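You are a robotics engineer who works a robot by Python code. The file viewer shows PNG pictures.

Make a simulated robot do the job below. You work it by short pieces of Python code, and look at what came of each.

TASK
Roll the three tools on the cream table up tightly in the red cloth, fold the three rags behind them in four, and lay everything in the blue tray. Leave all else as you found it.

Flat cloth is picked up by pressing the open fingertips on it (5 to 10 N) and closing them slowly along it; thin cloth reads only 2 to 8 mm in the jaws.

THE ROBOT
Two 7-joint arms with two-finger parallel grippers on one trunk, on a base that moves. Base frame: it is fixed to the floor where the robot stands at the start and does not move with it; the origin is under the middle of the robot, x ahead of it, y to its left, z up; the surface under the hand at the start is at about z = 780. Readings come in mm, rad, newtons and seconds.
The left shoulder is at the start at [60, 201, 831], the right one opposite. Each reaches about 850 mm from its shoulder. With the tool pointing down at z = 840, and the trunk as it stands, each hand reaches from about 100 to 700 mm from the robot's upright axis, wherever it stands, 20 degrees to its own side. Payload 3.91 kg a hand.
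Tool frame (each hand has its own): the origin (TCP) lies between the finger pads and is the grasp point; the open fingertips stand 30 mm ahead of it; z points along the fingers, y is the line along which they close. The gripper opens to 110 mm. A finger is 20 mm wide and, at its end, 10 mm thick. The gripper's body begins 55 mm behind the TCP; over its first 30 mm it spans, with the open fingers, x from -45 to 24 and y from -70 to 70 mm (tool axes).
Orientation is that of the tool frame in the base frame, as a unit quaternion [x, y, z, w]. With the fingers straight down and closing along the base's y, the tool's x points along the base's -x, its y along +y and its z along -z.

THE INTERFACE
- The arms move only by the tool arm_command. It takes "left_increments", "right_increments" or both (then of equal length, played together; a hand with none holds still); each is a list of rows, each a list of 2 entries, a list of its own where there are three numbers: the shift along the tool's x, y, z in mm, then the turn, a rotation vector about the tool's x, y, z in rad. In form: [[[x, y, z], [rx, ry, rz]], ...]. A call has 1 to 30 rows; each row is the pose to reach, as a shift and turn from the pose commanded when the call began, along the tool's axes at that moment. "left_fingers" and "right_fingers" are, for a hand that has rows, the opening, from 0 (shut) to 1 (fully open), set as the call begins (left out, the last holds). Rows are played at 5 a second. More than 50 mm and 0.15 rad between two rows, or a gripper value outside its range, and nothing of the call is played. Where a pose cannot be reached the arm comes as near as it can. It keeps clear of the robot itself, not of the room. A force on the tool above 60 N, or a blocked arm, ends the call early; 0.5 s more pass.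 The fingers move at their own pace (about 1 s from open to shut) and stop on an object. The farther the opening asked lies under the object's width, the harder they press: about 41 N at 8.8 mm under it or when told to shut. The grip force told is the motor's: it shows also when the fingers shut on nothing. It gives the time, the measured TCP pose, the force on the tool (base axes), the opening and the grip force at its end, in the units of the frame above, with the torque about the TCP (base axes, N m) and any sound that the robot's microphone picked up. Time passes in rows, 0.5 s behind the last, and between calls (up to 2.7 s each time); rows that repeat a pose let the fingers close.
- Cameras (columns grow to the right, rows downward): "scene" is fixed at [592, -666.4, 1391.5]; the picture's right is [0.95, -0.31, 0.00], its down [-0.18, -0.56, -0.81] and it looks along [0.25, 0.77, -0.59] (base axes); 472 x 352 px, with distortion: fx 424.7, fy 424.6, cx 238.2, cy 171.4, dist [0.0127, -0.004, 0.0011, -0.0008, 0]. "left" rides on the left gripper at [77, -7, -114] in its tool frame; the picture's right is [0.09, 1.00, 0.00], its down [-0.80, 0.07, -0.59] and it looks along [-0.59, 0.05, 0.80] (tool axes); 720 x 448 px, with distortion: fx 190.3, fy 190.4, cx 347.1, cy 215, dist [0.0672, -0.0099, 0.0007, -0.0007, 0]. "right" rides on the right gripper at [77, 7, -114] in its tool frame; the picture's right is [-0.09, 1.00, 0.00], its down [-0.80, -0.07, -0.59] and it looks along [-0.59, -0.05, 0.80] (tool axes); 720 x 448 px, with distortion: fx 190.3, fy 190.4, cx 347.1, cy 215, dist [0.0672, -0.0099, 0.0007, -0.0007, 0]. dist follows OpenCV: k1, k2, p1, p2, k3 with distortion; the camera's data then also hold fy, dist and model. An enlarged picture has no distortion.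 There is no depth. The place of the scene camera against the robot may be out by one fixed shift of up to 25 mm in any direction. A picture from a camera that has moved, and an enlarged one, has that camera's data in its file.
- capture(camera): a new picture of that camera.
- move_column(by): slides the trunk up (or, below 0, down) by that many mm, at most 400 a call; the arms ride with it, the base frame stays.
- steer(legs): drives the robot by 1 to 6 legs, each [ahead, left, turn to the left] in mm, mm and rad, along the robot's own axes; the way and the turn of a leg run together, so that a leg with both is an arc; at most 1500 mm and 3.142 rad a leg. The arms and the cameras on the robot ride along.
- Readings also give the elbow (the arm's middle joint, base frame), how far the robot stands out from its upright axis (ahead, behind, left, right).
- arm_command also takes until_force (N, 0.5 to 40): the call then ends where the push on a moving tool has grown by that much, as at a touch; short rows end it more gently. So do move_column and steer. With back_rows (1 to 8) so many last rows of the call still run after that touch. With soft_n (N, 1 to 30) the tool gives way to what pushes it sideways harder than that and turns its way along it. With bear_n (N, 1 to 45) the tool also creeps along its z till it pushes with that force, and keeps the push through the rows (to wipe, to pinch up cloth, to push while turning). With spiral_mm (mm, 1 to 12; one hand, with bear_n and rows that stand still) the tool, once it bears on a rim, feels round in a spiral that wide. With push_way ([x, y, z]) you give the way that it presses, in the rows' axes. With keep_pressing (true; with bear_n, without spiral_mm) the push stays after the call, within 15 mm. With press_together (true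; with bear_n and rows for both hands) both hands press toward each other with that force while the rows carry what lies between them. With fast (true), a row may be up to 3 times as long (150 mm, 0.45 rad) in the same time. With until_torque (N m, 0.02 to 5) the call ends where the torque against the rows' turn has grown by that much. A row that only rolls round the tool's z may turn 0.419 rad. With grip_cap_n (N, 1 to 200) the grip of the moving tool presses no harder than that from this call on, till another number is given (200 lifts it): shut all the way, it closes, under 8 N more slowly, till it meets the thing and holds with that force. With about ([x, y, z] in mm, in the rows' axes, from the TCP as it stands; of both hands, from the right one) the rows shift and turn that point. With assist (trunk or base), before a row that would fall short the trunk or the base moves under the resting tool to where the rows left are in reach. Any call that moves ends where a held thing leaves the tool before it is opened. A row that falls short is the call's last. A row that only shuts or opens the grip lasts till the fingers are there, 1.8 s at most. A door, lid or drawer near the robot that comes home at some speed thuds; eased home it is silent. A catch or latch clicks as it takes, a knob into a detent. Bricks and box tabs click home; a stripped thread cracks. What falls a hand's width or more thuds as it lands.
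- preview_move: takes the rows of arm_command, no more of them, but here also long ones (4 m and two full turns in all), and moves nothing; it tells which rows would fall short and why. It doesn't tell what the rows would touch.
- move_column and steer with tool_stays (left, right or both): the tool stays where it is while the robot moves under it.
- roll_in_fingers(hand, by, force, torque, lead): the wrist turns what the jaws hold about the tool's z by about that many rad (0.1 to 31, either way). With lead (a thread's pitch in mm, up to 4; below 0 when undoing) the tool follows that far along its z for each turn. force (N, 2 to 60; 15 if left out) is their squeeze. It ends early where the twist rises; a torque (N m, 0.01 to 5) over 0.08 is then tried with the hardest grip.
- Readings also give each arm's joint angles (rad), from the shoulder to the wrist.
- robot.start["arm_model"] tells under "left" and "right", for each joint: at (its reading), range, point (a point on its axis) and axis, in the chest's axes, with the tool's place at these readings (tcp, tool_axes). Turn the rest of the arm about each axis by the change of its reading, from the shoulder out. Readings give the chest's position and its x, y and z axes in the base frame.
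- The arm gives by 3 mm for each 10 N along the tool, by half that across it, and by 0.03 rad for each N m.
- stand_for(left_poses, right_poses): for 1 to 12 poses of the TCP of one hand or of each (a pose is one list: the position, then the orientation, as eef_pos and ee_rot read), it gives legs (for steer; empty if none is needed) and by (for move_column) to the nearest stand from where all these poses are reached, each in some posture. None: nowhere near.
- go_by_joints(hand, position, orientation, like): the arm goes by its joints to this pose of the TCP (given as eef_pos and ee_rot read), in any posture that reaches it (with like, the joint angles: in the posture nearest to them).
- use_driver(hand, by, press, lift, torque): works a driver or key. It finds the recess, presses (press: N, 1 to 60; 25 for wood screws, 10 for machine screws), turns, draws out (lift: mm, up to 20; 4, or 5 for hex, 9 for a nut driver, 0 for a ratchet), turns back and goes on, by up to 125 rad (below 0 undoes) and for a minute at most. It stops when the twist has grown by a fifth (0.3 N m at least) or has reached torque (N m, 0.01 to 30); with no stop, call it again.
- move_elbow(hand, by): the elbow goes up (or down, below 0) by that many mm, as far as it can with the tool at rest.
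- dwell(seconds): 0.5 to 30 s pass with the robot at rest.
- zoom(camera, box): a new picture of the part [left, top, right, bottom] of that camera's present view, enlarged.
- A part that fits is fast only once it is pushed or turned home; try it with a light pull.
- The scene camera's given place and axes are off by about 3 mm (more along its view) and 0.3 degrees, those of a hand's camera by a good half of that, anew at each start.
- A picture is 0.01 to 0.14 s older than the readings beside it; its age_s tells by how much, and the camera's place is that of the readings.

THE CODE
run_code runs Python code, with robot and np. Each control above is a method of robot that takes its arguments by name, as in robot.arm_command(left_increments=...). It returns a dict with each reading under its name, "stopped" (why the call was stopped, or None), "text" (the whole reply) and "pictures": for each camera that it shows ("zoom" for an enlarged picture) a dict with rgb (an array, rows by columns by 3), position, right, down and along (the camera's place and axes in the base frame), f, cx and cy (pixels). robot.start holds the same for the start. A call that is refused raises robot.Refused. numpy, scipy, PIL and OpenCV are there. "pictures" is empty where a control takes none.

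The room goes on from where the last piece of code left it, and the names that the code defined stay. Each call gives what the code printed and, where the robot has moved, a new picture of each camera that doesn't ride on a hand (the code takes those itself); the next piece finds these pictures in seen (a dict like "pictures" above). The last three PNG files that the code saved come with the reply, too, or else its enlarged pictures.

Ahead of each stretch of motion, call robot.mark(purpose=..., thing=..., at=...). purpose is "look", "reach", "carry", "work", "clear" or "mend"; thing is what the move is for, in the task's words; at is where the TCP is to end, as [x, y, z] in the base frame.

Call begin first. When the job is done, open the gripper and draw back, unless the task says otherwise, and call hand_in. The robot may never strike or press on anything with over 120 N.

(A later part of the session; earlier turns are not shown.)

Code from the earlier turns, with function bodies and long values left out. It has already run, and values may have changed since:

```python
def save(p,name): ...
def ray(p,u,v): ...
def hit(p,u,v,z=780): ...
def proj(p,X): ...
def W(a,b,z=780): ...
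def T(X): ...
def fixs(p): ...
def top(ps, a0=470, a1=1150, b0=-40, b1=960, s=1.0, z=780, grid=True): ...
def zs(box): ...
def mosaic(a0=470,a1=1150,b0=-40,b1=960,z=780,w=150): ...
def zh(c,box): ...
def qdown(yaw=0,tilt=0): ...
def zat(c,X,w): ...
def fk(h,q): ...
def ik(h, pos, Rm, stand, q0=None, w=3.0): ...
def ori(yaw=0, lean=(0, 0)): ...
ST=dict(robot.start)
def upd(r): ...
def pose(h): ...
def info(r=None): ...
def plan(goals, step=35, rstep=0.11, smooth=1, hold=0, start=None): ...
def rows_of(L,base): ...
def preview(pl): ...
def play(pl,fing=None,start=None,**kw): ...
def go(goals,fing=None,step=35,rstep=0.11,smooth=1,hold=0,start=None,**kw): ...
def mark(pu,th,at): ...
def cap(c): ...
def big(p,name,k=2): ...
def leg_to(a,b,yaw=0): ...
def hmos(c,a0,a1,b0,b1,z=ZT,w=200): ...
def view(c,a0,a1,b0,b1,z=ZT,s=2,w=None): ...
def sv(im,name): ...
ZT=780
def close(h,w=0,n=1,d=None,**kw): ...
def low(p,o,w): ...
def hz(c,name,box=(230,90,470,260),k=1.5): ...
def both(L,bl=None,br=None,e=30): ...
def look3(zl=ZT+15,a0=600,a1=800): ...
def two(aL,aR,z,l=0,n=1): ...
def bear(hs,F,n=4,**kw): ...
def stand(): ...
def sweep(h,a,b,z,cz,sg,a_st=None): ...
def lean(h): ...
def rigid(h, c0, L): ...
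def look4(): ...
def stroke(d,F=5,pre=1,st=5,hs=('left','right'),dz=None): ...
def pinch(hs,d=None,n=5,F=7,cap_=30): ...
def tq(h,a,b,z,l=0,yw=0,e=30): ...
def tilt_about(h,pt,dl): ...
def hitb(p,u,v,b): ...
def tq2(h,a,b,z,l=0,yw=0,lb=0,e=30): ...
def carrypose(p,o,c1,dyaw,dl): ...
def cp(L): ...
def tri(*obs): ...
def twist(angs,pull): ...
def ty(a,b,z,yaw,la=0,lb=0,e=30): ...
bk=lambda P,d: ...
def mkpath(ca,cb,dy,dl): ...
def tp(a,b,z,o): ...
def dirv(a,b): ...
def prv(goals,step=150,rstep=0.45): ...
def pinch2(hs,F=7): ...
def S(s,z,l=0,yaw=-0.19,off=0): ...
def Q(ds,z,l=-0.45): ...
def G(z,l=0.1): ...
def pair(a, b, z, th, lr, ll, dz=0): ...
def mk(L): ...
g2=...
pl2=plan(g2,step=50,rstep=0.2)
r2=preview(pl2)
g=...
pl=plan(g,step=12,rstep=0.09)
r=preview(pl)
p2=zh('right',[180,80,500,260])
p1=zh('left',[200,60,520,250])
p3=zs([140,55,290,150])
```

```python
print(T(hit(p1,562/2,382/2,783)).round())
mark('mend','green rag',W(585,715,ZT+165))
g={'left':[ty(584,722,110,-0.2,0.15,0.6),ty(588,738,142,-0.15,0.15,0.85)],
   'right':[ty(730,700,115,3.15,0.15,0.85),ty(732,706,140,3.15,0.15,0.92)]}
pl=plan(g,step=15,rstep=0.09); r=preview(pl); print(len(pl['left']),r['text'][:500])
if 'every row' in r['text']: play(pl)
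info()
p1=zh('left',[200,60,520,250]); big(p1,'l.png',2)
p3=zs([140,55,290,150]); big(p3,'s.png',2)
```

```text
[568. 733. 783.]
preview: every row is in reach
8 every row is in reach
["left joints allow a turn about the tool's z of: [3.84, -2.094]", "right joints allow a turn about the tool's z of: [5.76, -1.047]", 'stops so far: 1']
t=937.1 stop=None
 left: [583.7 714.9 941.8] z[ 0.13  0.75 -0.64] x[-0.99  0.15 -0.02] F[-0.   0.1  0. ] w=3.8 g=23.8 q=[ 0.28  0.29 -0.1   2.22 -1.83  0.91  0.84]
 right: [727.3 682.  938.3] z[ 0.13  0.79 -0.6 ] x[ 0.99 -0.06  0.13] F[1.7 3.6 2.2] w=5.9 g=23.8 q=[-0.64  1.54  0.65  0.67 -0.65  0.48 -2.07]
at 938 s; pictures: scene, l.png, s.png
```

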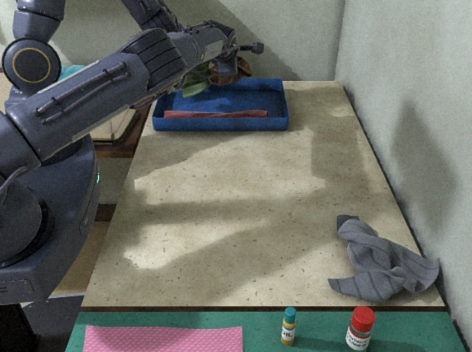

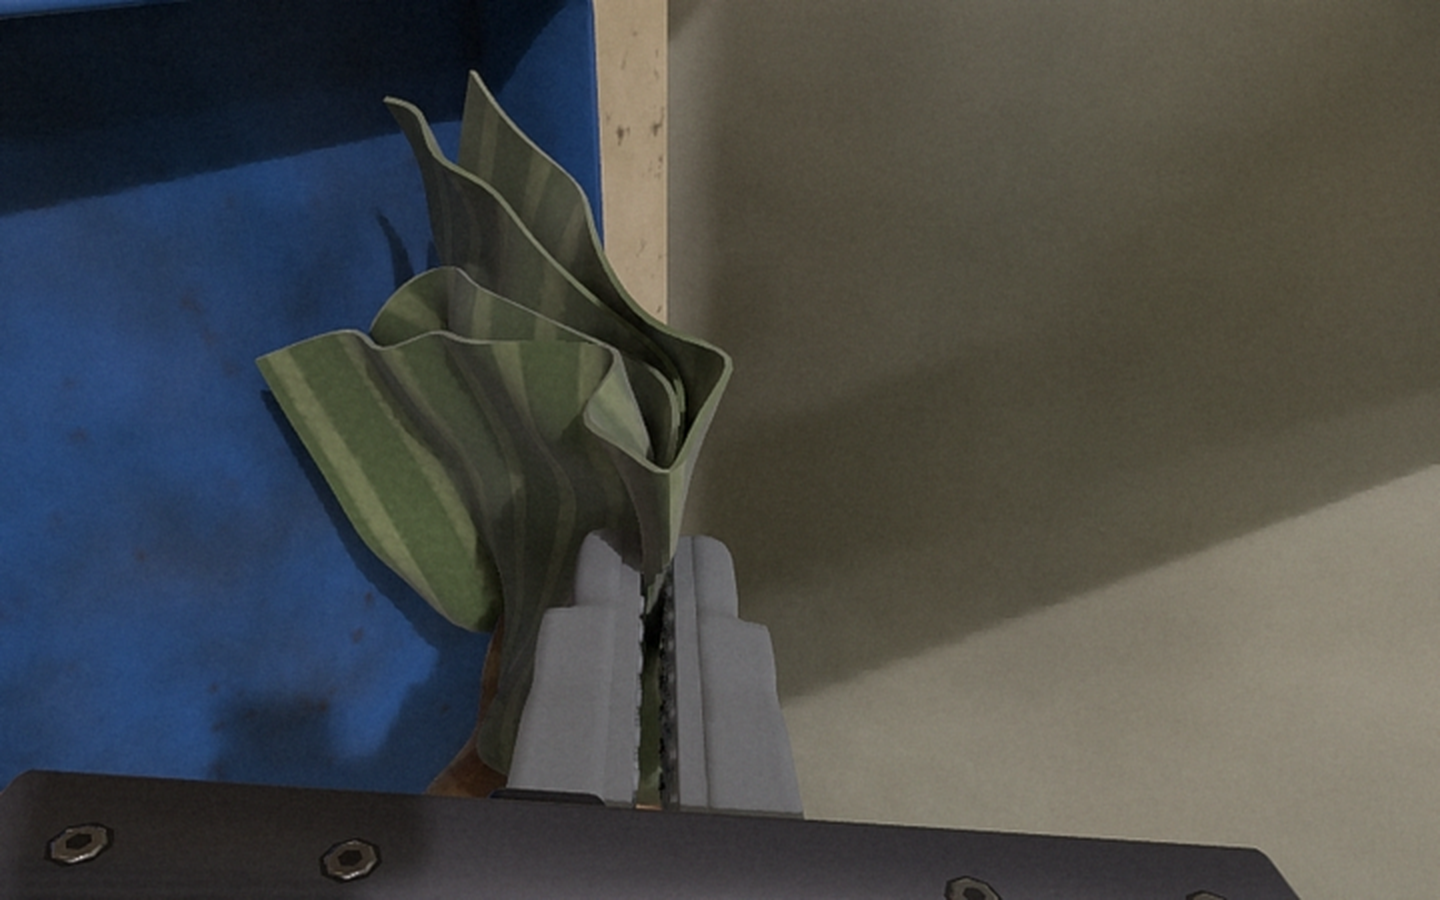

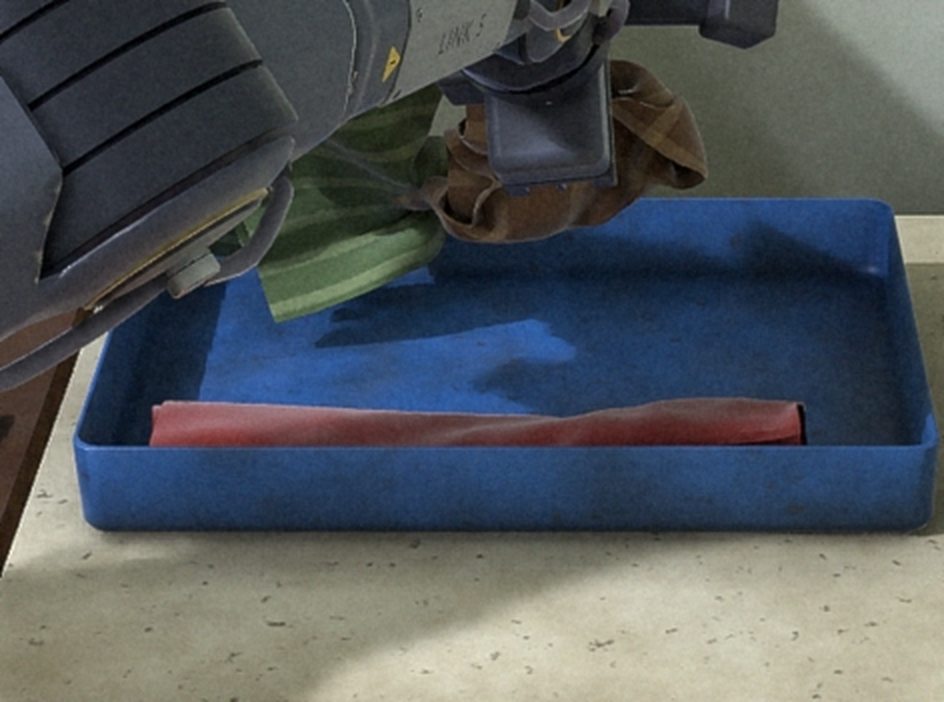

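```python
print('G1',tri((p3,274/2,322/2),(p1,257/2,360/2)))
print('edge',tri((p3,380/2,290/2),(p1,375/2,552/2)), tri((p3,440/2,250/2),(p1,485/2,630/2)))
print('bend',tri((p3,262/2,280/2),(p1,350/2,331/2)))
for a in (560,570,580):
    for uv in [(257,360),(350,331),(385,348),(440,332),(600,343)]:
        X0=p1['position']; X1=hit(p1,uv[0]/2,uv[1]/2,780); t0,t1=T(np.array(X0)),T(X1); k=(a-t0[0])/(t1[0]-t0[0]); print(a,(t0+k*(t1-t0)-[0,0,780]).round(),end=' ')
    print()
```

```text
G1 (array([579.2, 734.3,  21.1]), array([2.7, 2.7]))
edge (array([631.8, 744.8,  33.1]), array([2.2, 2.2])) (array([662.2, 764.8,  47.1]), array([0.2, 0.2]))
bend (array([573.2, 751.2,  35.7]), array([2.2, 2.2]))
560 [560. 714.  62.] 560 [560. 734.  63.] 560 [560. 733.  75.] 560 [560. 745.  77.] 560 [560. 762. 105.] 
570 [570. 725.  37.] 570 [570. 748.  38.] 570 [570. 747.  52.] 570 [570. 761.  54.] 570 [570. 781.  86.] 
580 [580. 737.  12.] 580 [580. 763.  14.] 580 [580. 762.  30.] 580 [580. 778.  32.] 580 [580. 800.  68.]
at 938 s; pictures: none, as the robot has not moved
```

```python
gA={'left':[ty(586,770,182,-0.15,0.15,0.88),ty(584,848,188,-0.1,0.12,0.9),ty(584,850,152,-0.1,0.12,0.9)],
   'right':[ty(718,726,178,3.15,0.18,1.05),ty(696,760,183,3.1,0.25,1.2),ty(696,760,152,3.1,0.25,1.2)]}
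gB={'left':[ty(584,800,132,-0.1,0.12,0.9),ty(583,745,112,-0.12,0.13,0.85),ty(580,705,92,-0.15,0.15,0.7)],
   'right':[ty(712,735,135,3.12,0.2,1.08),ty(728,700,112,3.15,0.15,0.9),ty(728,680,92,3.15,0.15,0.8)]}
pl=plan({h:gA[h]+gB[h] for h in gA},step=25,rstep=0.12); r=preview(pl); print(len(pl['left']),r['text'][:900])
```

```text
preview: every row is in reach
19 every row is in reach
at 938 s; pictures: scene
```

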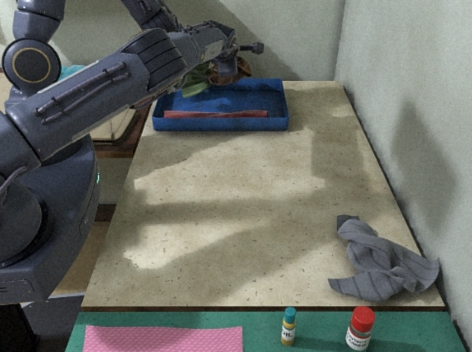

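```python
play(plan(gA,step=18,rstep=0.09))
info()
p1=zh('left',[180,60,500,250]); big(p1,'l.png',2)
p3=zs([130,40,290,140]); big(p3,'s.png',2)
```

```text
["left joints allow a turn about the tool's z of: [5.061, -2.269]", "right joints allow a turn about the tool's z of: [6.283, -1.571]", 'stops so far: 1']
t=940.6 stop=None
 left: [580.6 826.8 950.9] z[ 0.1   0.78 -0.61] x[-0.99  0.11 -0.02] F[-0.3  0.2  0.2] w=3.8 g=24.1 q=[ 0.44  0.33 -0.21  1.97 -1.9   0.7   0.71]
 right: [690.5 732.5 942.1] z[ 0.19  0.92 -0.34] x[ 0.98 -0.14  0.16] F[2.  3.7 2.5] w=5.9 g=23.8 q=[-0.71  1.61  0.58  0.72 -0.67  0.05 -1.96]
at 941 s; pictures: scene, l.png, s.png
```

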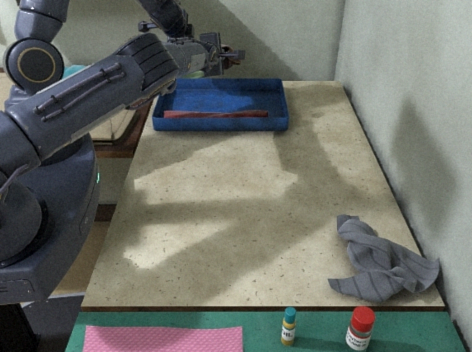

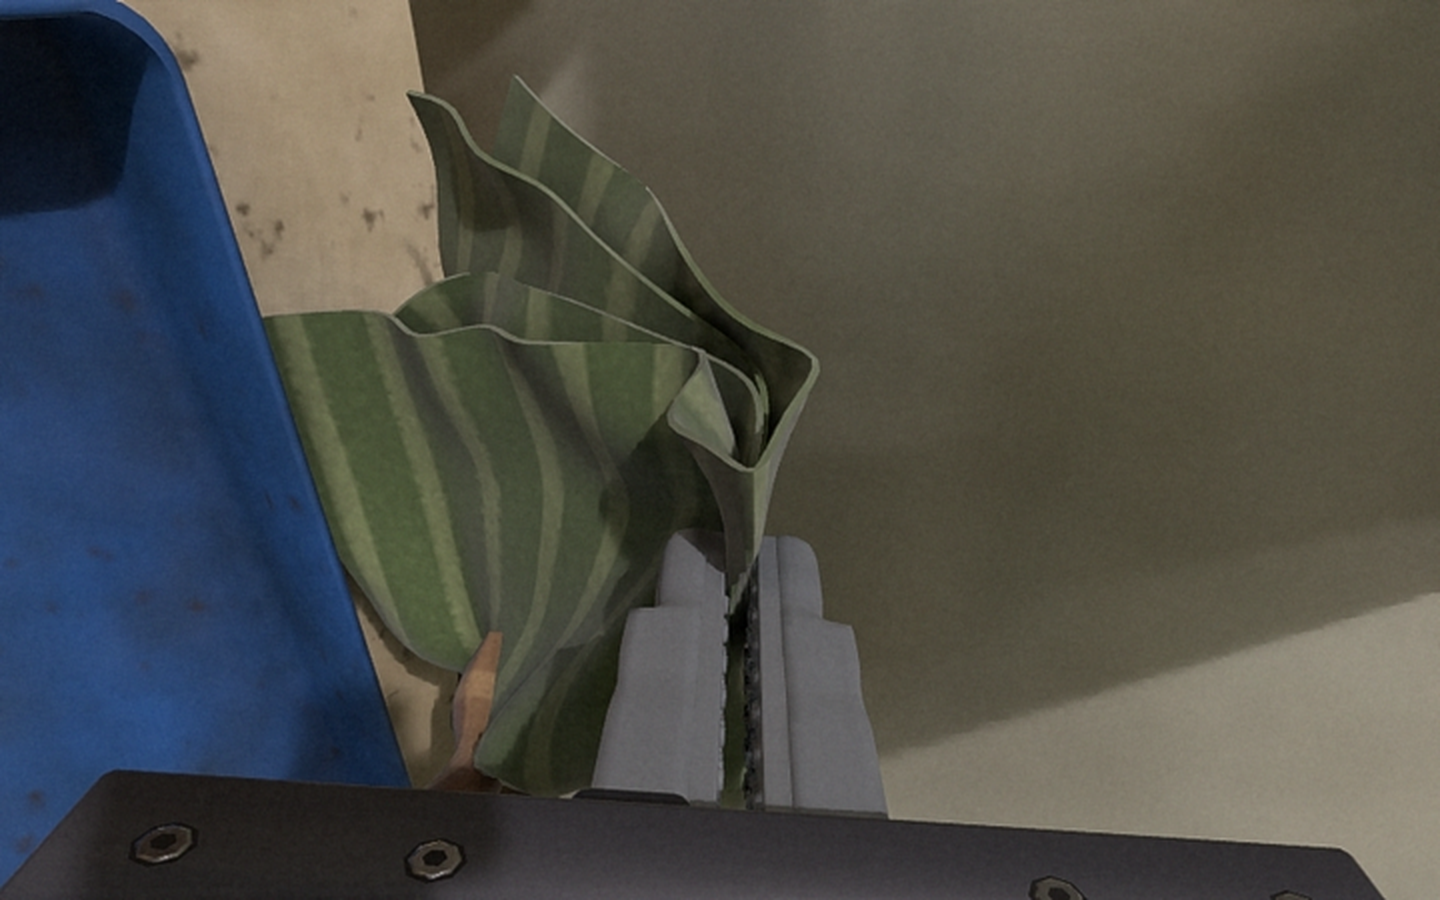

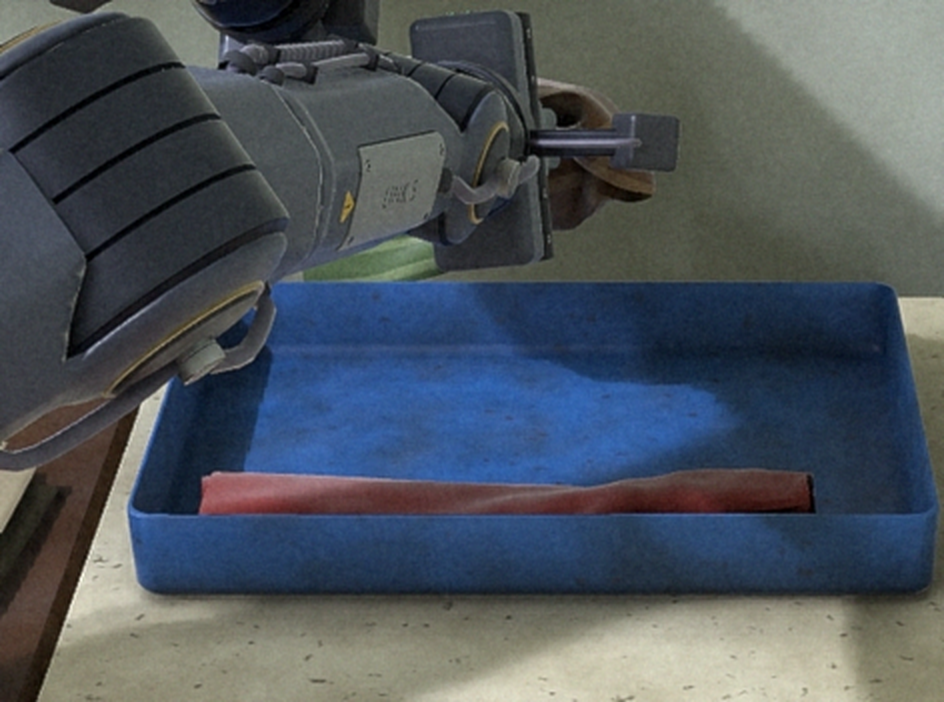

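```python
mark('carry','brown and green rags',W(726,670,ZT+110))
gB={'left':[ty(584,825,132,-0.1,0.12,0.9),ty(584,785,118,-0.1,0.12,0.9),ty(583,742,100,-0.12,0.13,0.85),ty(581,712,80,-0.15,0.15,0.7)],
   'right':[ty(702,748,138,3.1,0.23,1.15),ty(714,728,125,3.12,0.2,1.05),ty(728,700,108,3.15,0.15,0.9),ty(730,682,88,3.15,0.15,0.8)]}
pl=plan(gB,step=15,rstep=0.09); r=preview(pl); print(len(pl['left']),r['text'][:300])
if 'every row' in r['text']: play(pl)
info()
p1=zh('left',[200,60,520,250]); big(p1,'l.png',2)
p3=zs([140,55,290,150]); big(p3,'s.png',2)
p2=zh('right',[180,80,500,260]); big(p2,'r.png',1)
```

```text
preview: every row is in reach
15 every row is in reach
["left joints allow a turn about the tool's z of: [4.014, -2.094]", "right joints allow a turn about the tool's z of: [5.76, -1.047]", 'stops so far: 1']
t=944.3 stop=None
 left: [577.6 692.6 883.3] z[ 0.13  0.64 -0.76] x[-0.99  0.16 -0.04] F[ 0.3  0.4 -0.1] w=3.8 g=24.0 q=[ 0.33  0.39 -0.1   2.24 -1.88  0.76  0.95]
 right: [725.8 660.6 888.5] z[ 0.14  0.71 -0.69] x[ 0.99 -0.05  0.14] F[1.4 3.3 2.1] w=5.9 g=23.8 q=[-0.64  1.56  0.56  0.72 -0.68  0.51 -2.01]
at 944 s; pictures: scene, l.png, s.png, r.png
```

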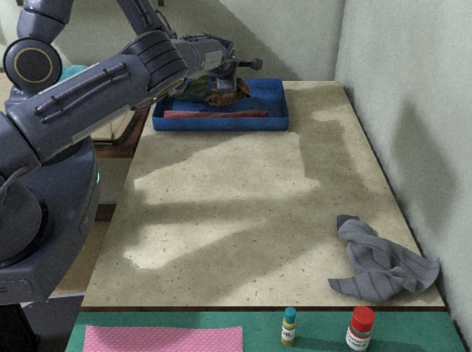

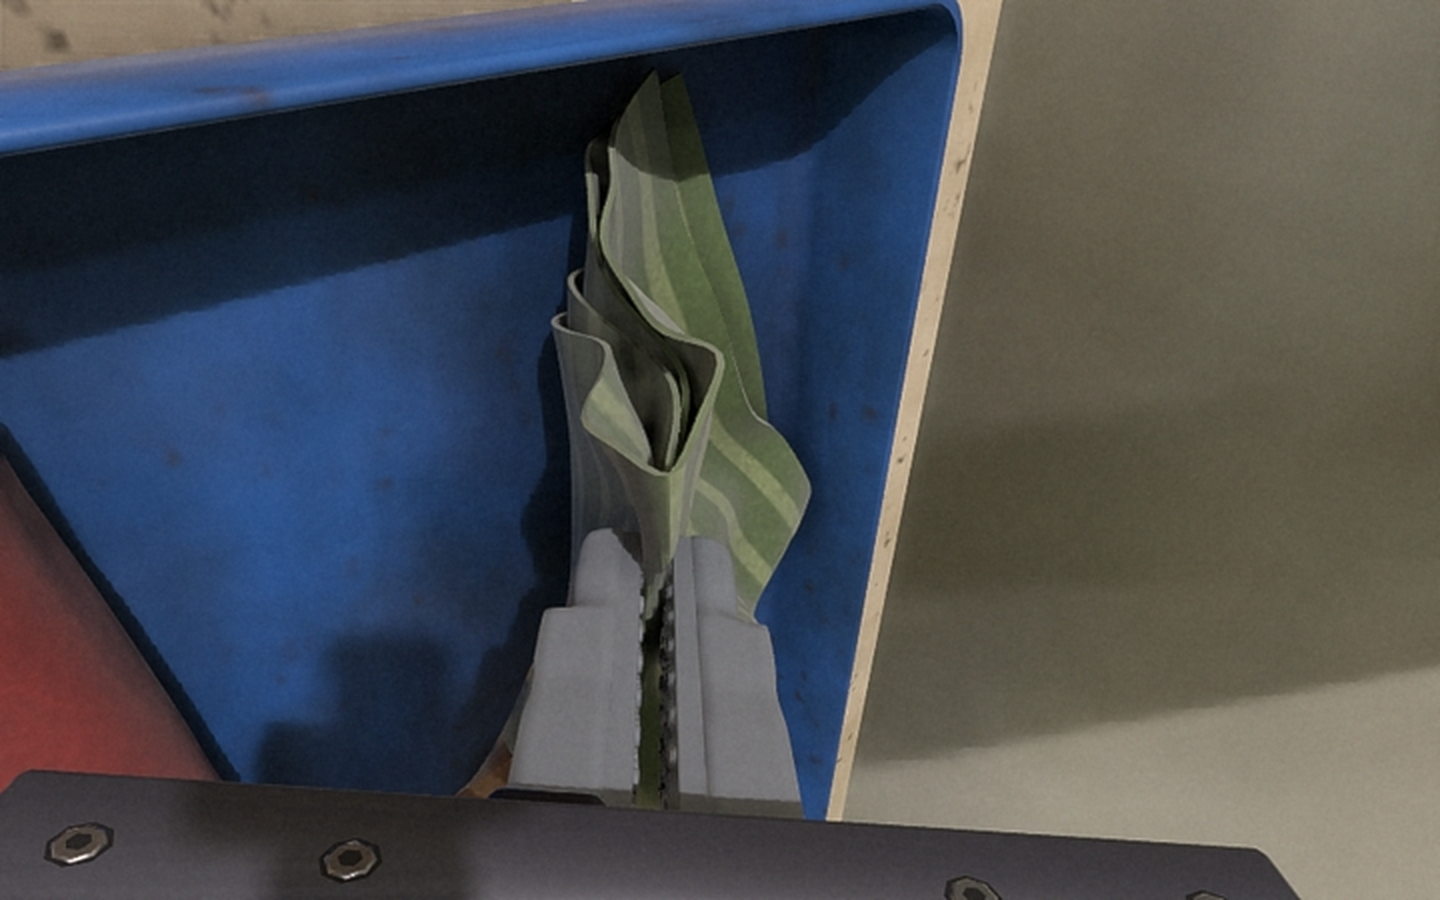

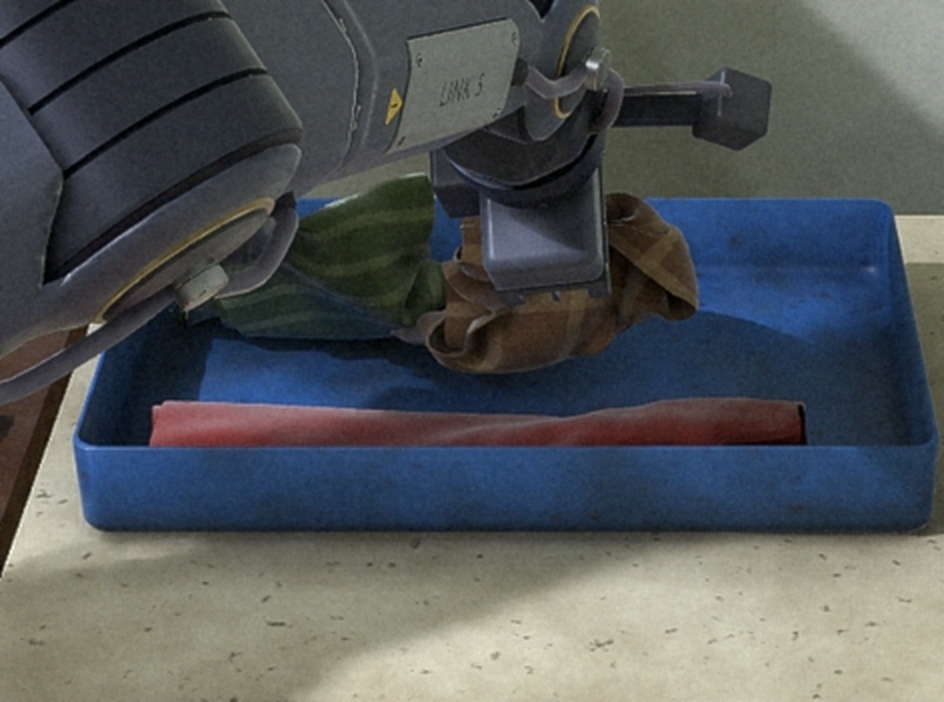

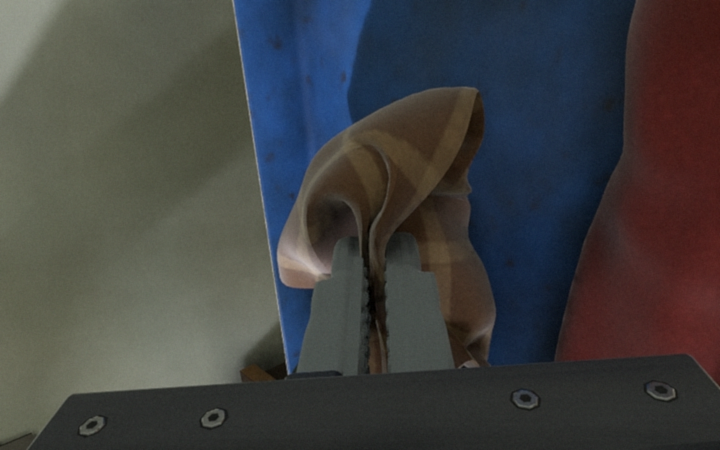

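```python
gC={'left':[ty(586,697,50,-0.15,0.15,0.55),ty(588,684,20,-0.15,0.12,0.35)],
   'right':[ty(736,680,66,3.15,0.15,0.75),ty(742,676,46,3.15,0.17,0.68)]}
pl=plan(gC,step=12,rstep=0.09); r=preview(pl); print(len(pl['left']),r['text'][:600])
if 'every row' in r['text']: play(pl)
info()
p1=zh('left',[220,60,520,250]); big(p1,'l.png',2)
p3=zs([140,55,290,150]); big(p3,'s.png',2)
p2=zh('right',[180,80,500,260]); big(p2,'r.png',2)
```

```text
preview: every row is in reach
8 every row is in reach
["left joints allow a turn about the tool's z of: [3.491, -2.443]", "right joints allow a turn about the tool's z of: [5.411, -1.047]", 'stops so far: 1']
t=946.4 stop=None
 left: [584.6 674.  827.9] z[ 0.12  0.34 -0.93] x[-0.98  0.16 -0.07] F[-0.2  0.4  1.2] w=3.8 g=23.7 q=[ 0.46  0.46 -0.09  2.13 -1.52  0.43  0.56]
 right: [737.1 657.1 849.5] z[ 0.15  0.63 -0.76] x[ 0.99 -0.05  0.16] F[1.5 3.2 2.2] w=5.7 g=23.4 q=[-0.67  1.65  0.54  0.56 -0.69  0.62 -2.05]
at 946 s; pictures: scene, l.png, s.png, r.png
```

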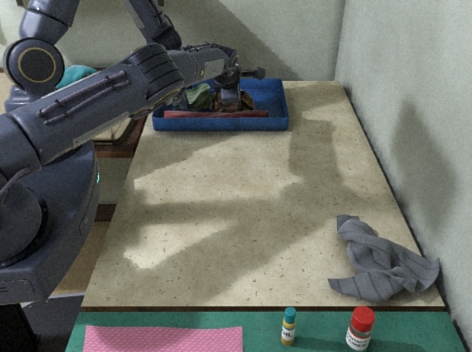

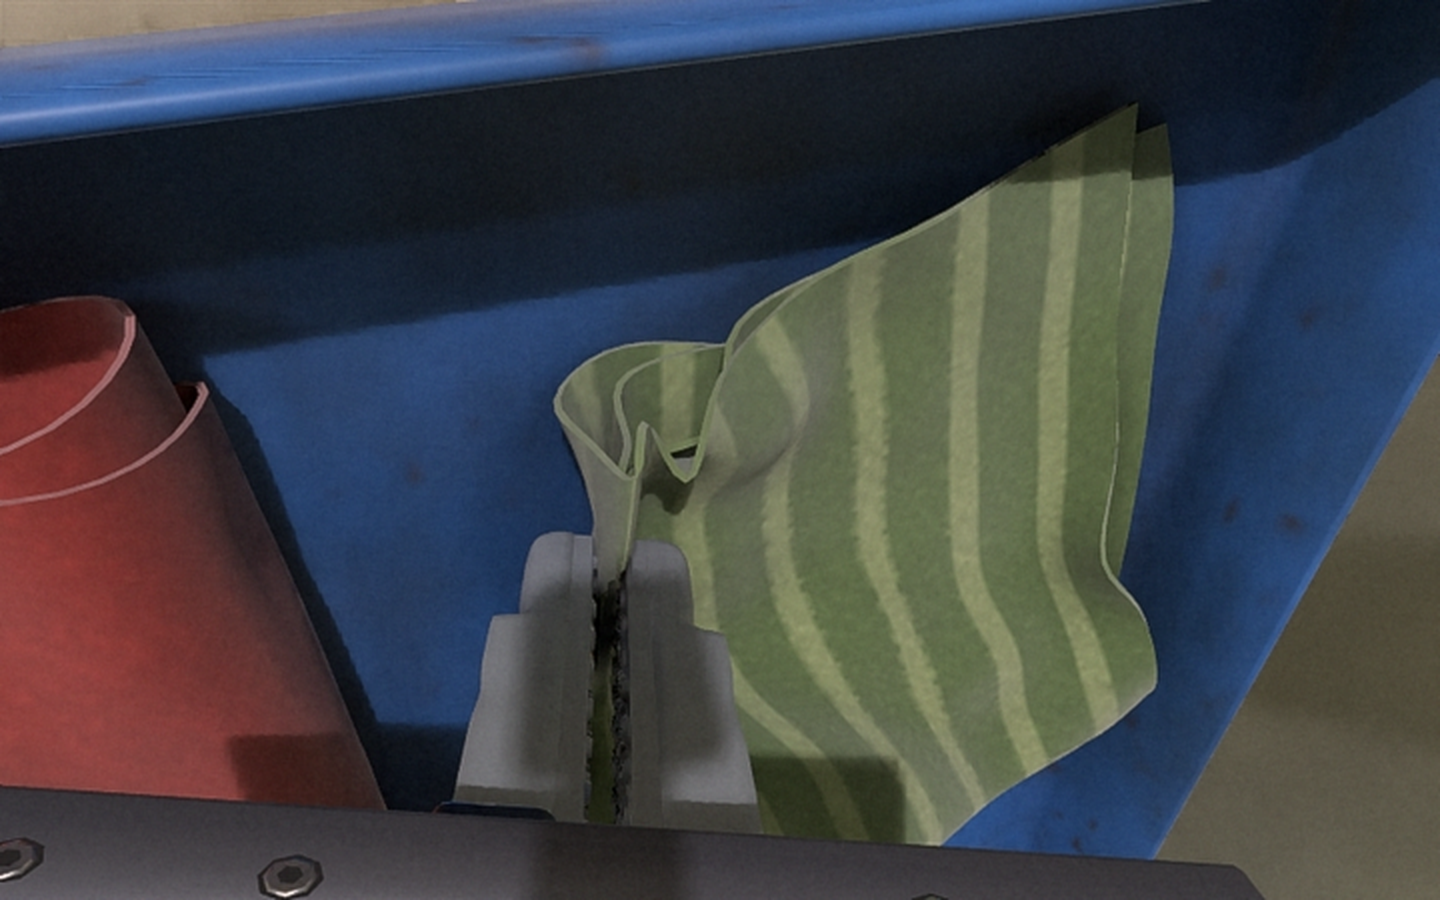

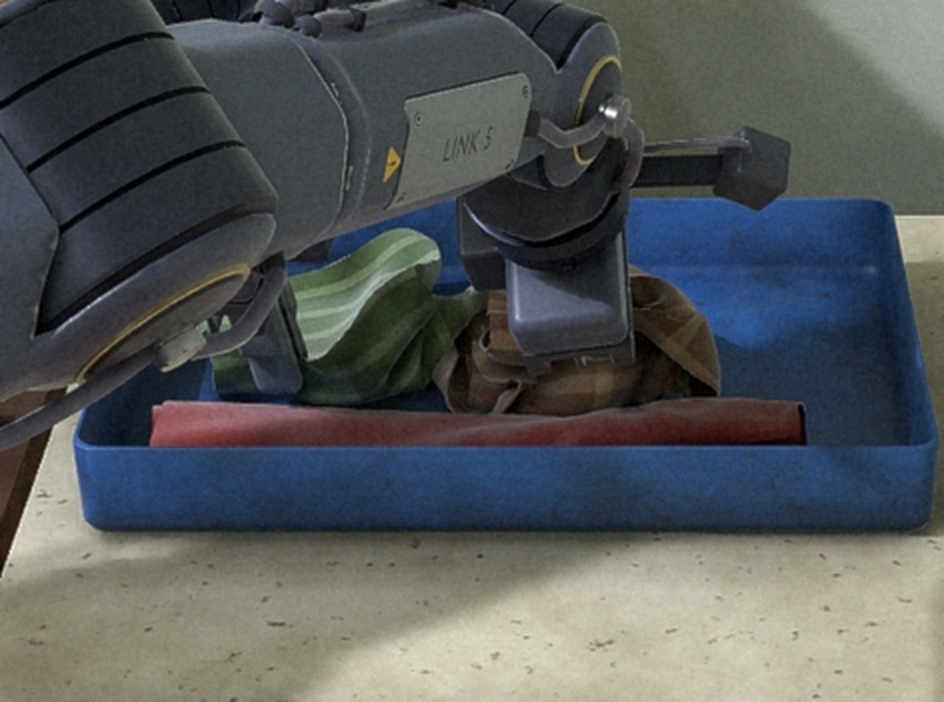

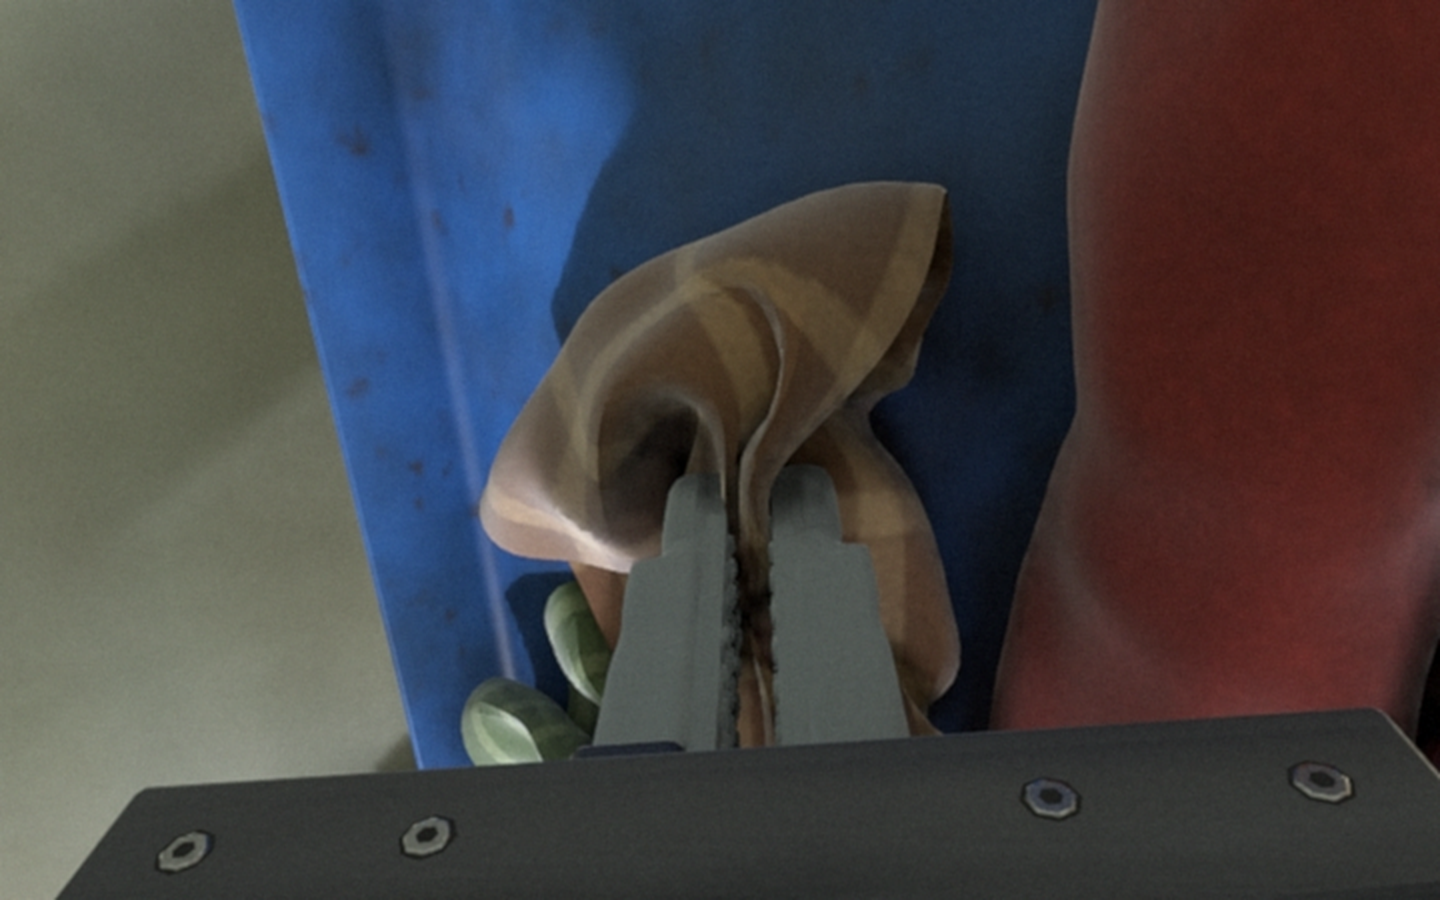

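```python
mark('clear','brown and green rags',W(720,420,ZT+170))
PL,PR=pose('left'),pose('right')
g={'left':[bk(PL,1)+(3,),bk(PL,25),ty(590,672,85,-0.15,0.1,0.25),ty(640,690,120,-0.1,0.1,0.2),ty(700,720,130,-0.05,0.05,0.15)],
   'right':[bk(PR,1)+(3,),bk(PR,28),ty(732,610,115,3.15,0.15,0.62),ty(735,480,140,3.0,0.1,0.4),ty(760,350,150,2.7,0.05,0.2)]}
pl=plan(g,step=28,rstep=0.1); r=preview(pl); print(len(pl['left']),r['text'][:600])
if 'every row' in r['text']: play(pl,fing={'left':26,'right':28})
info()
p1=zh('left',[210,50,490,240]); big(p1,'l.png',2)
p3=zs([150,65,270,135]); big(p3,'s.png',2)
```

```text
preview: every row is in reach
19 every row is in reach
["left joints allow a turn about the tool's z of: [2.967, -4.363]", "right joints allow a turn about the tool's z of: [5.585, -1.571]", 'stops so far: 1']
t=951.1 stop=None
 left: [697.8 715.  939.2] z[ 0.05  0.15 -0.99] x[-1.    0.05 -0.04] F[-0.4  0.2  0.5] w=25.6 g=0.1 q=[ 0.53  0.49  0.17  1.49 -0.62  0.98 -0.27]
 right: [757.2 343.  959. ] z[ 0.05  0.19 -0.98] x[ 0.9  -0.42 -0.04] F[1.1 2.  1.2] w=27.7 g=0.0 q=[-0.33  0.89  0.4   1.38 -0.57  1.02 -1.66]
at 951 s; pictures: scene, l.png, s.png
```

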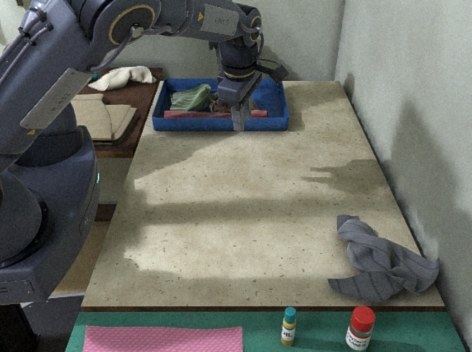

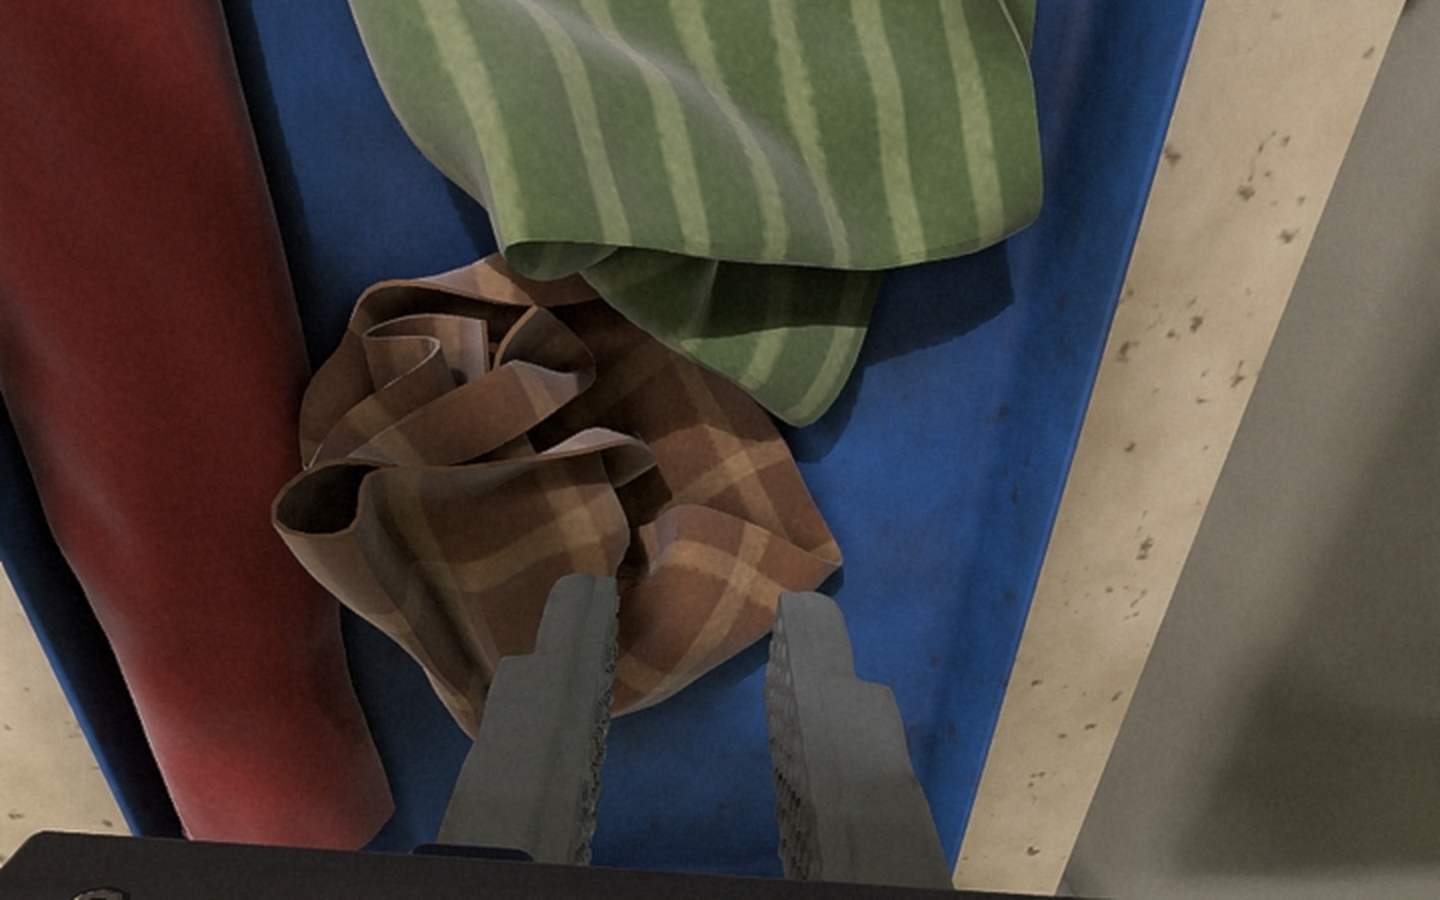

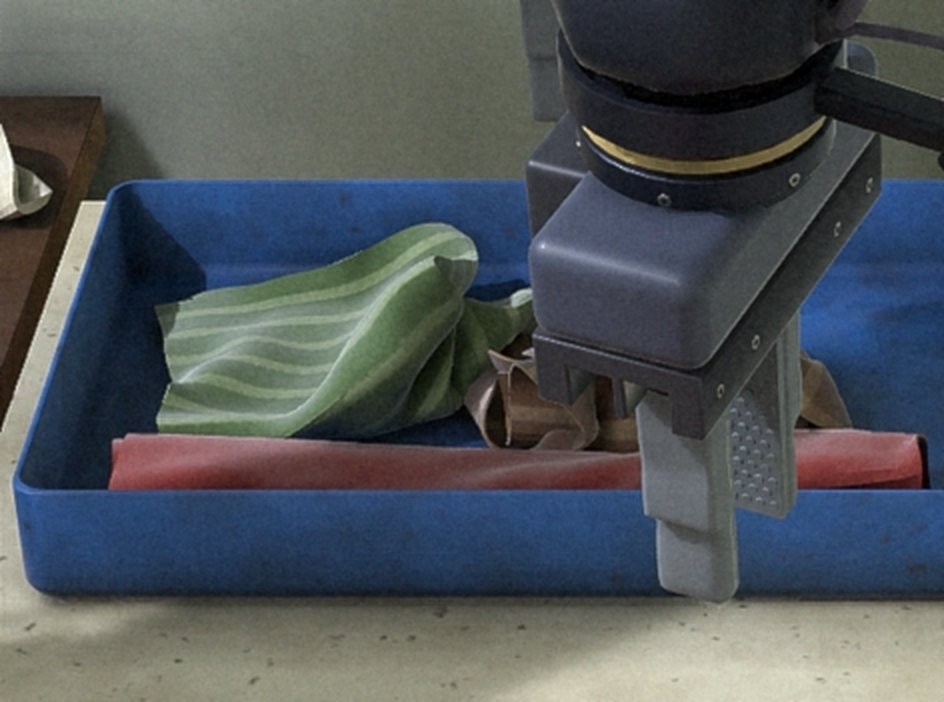

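```python
p1b=zh('left',[255,92,365,175]); big(p1b,'l.png',2)
im=view('left',520,860,600,840,z=795,s=4); sv(im,'s.png')
```

```text
at 951 s; pictures: l.png, s.png
```

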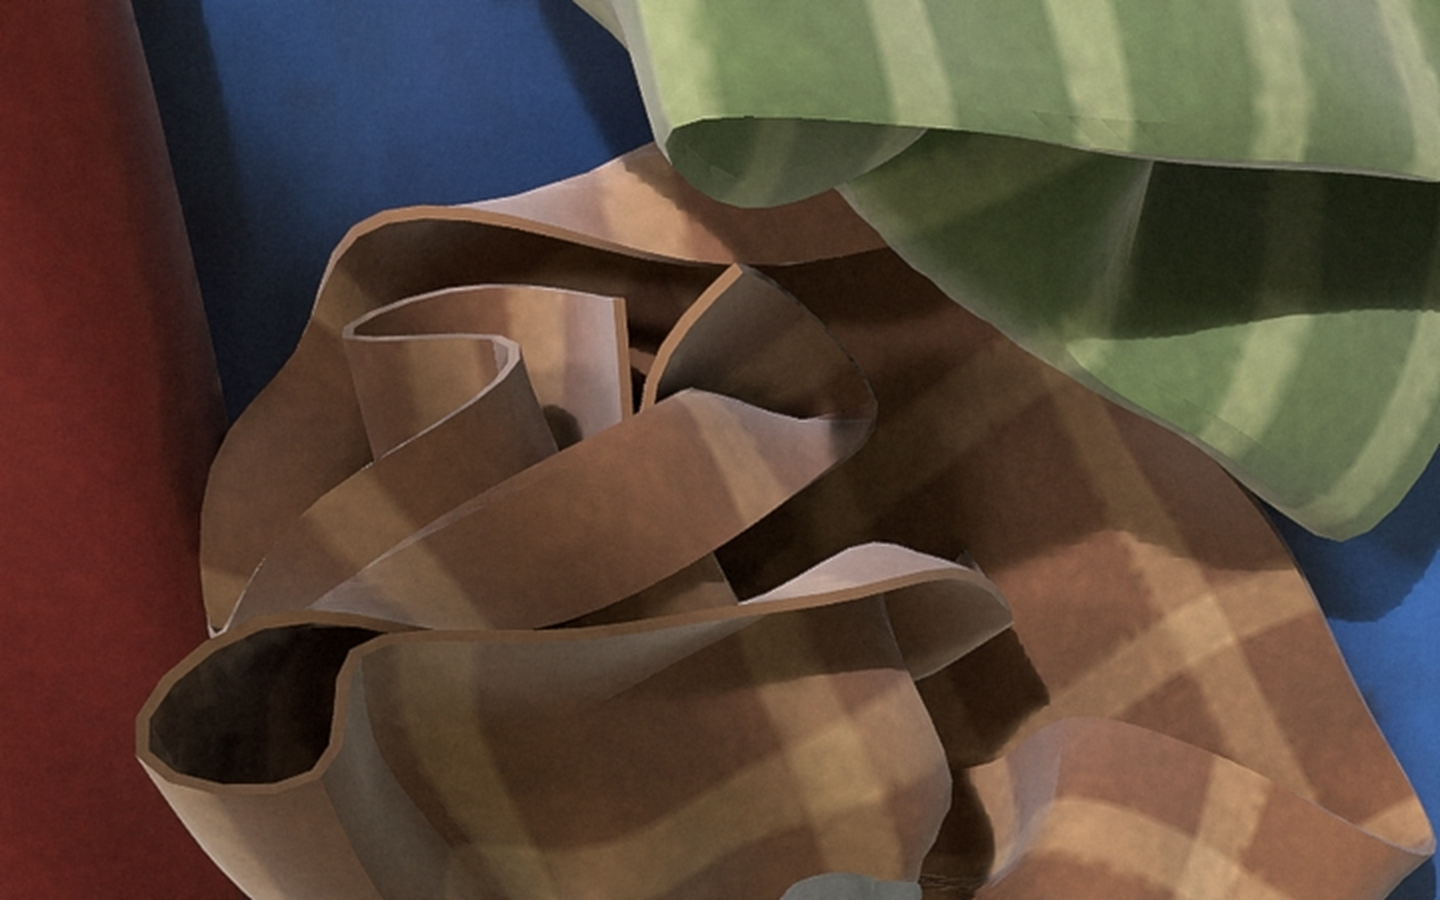

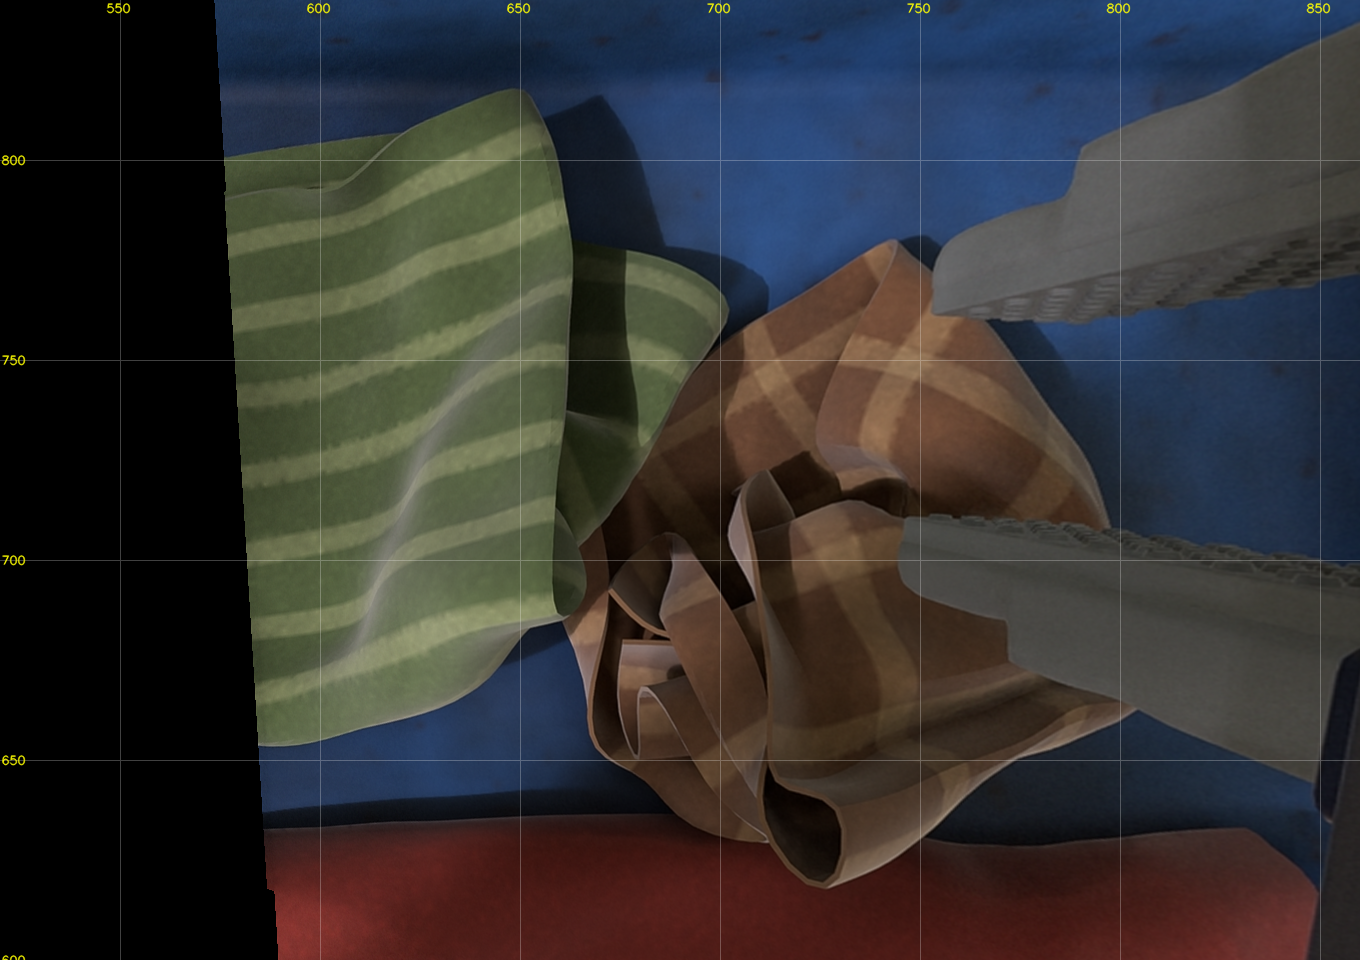

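```python
mark('mend','brown rag',W(712,660,ZT+110))
g={'right':[ty(735,520,135,2.0,0.05,0.45),ty(715,650,100,1.6,0.05,0.7)],
   'left':[ty(650,715,130,-0.05,0.08,0.1),ty(600,720,120,-0.05,0.1,0.0)]}
pl=plan(g,step=28,rstep=0.1); r=preview(pl); print(len(pl['left']),r['text'][:600])
if 'every row' in r['text']: play(pl,fing={'left':42,'right':26})
info()
p2=zh('right',[260,90,440,210]); big(p2,'r.png',2)
p1=zh('left',[210,70,490,250]); big(p1,'l.png',2)
```

```text
preview: every row is in reach
15 every row is in reach
["left joints allow a turn about the tool's z of: [2.967, -4.712]", "right joints allow a turn about the tool's z of: [4.189, -2.618]", 'stops so far: 1']
t=954.5 stop=None
 left: [597.4 719.6 930.1] z[ 0.1   0.   -0.99] x[-0.99  0.06 -0.1 ] F[0.1 0.3 0.2] w=41.8 g=0.1 q=[ 0.8   0.3   0.2   1.74 -0.37  0.85 -0.61]
 right: [715.2 632.3 904.1] z[ 0.05  0.65 -0.76] x[ 0.04 -0.76 -0.65] F[-0.1  0.6  1.9] w=25.6 g=0.1 q=[-0.69  1.43  0.32  0.79 -0.24  0.61 -0.64]
at 955 s; pictures: scene, r.png, l.png
```

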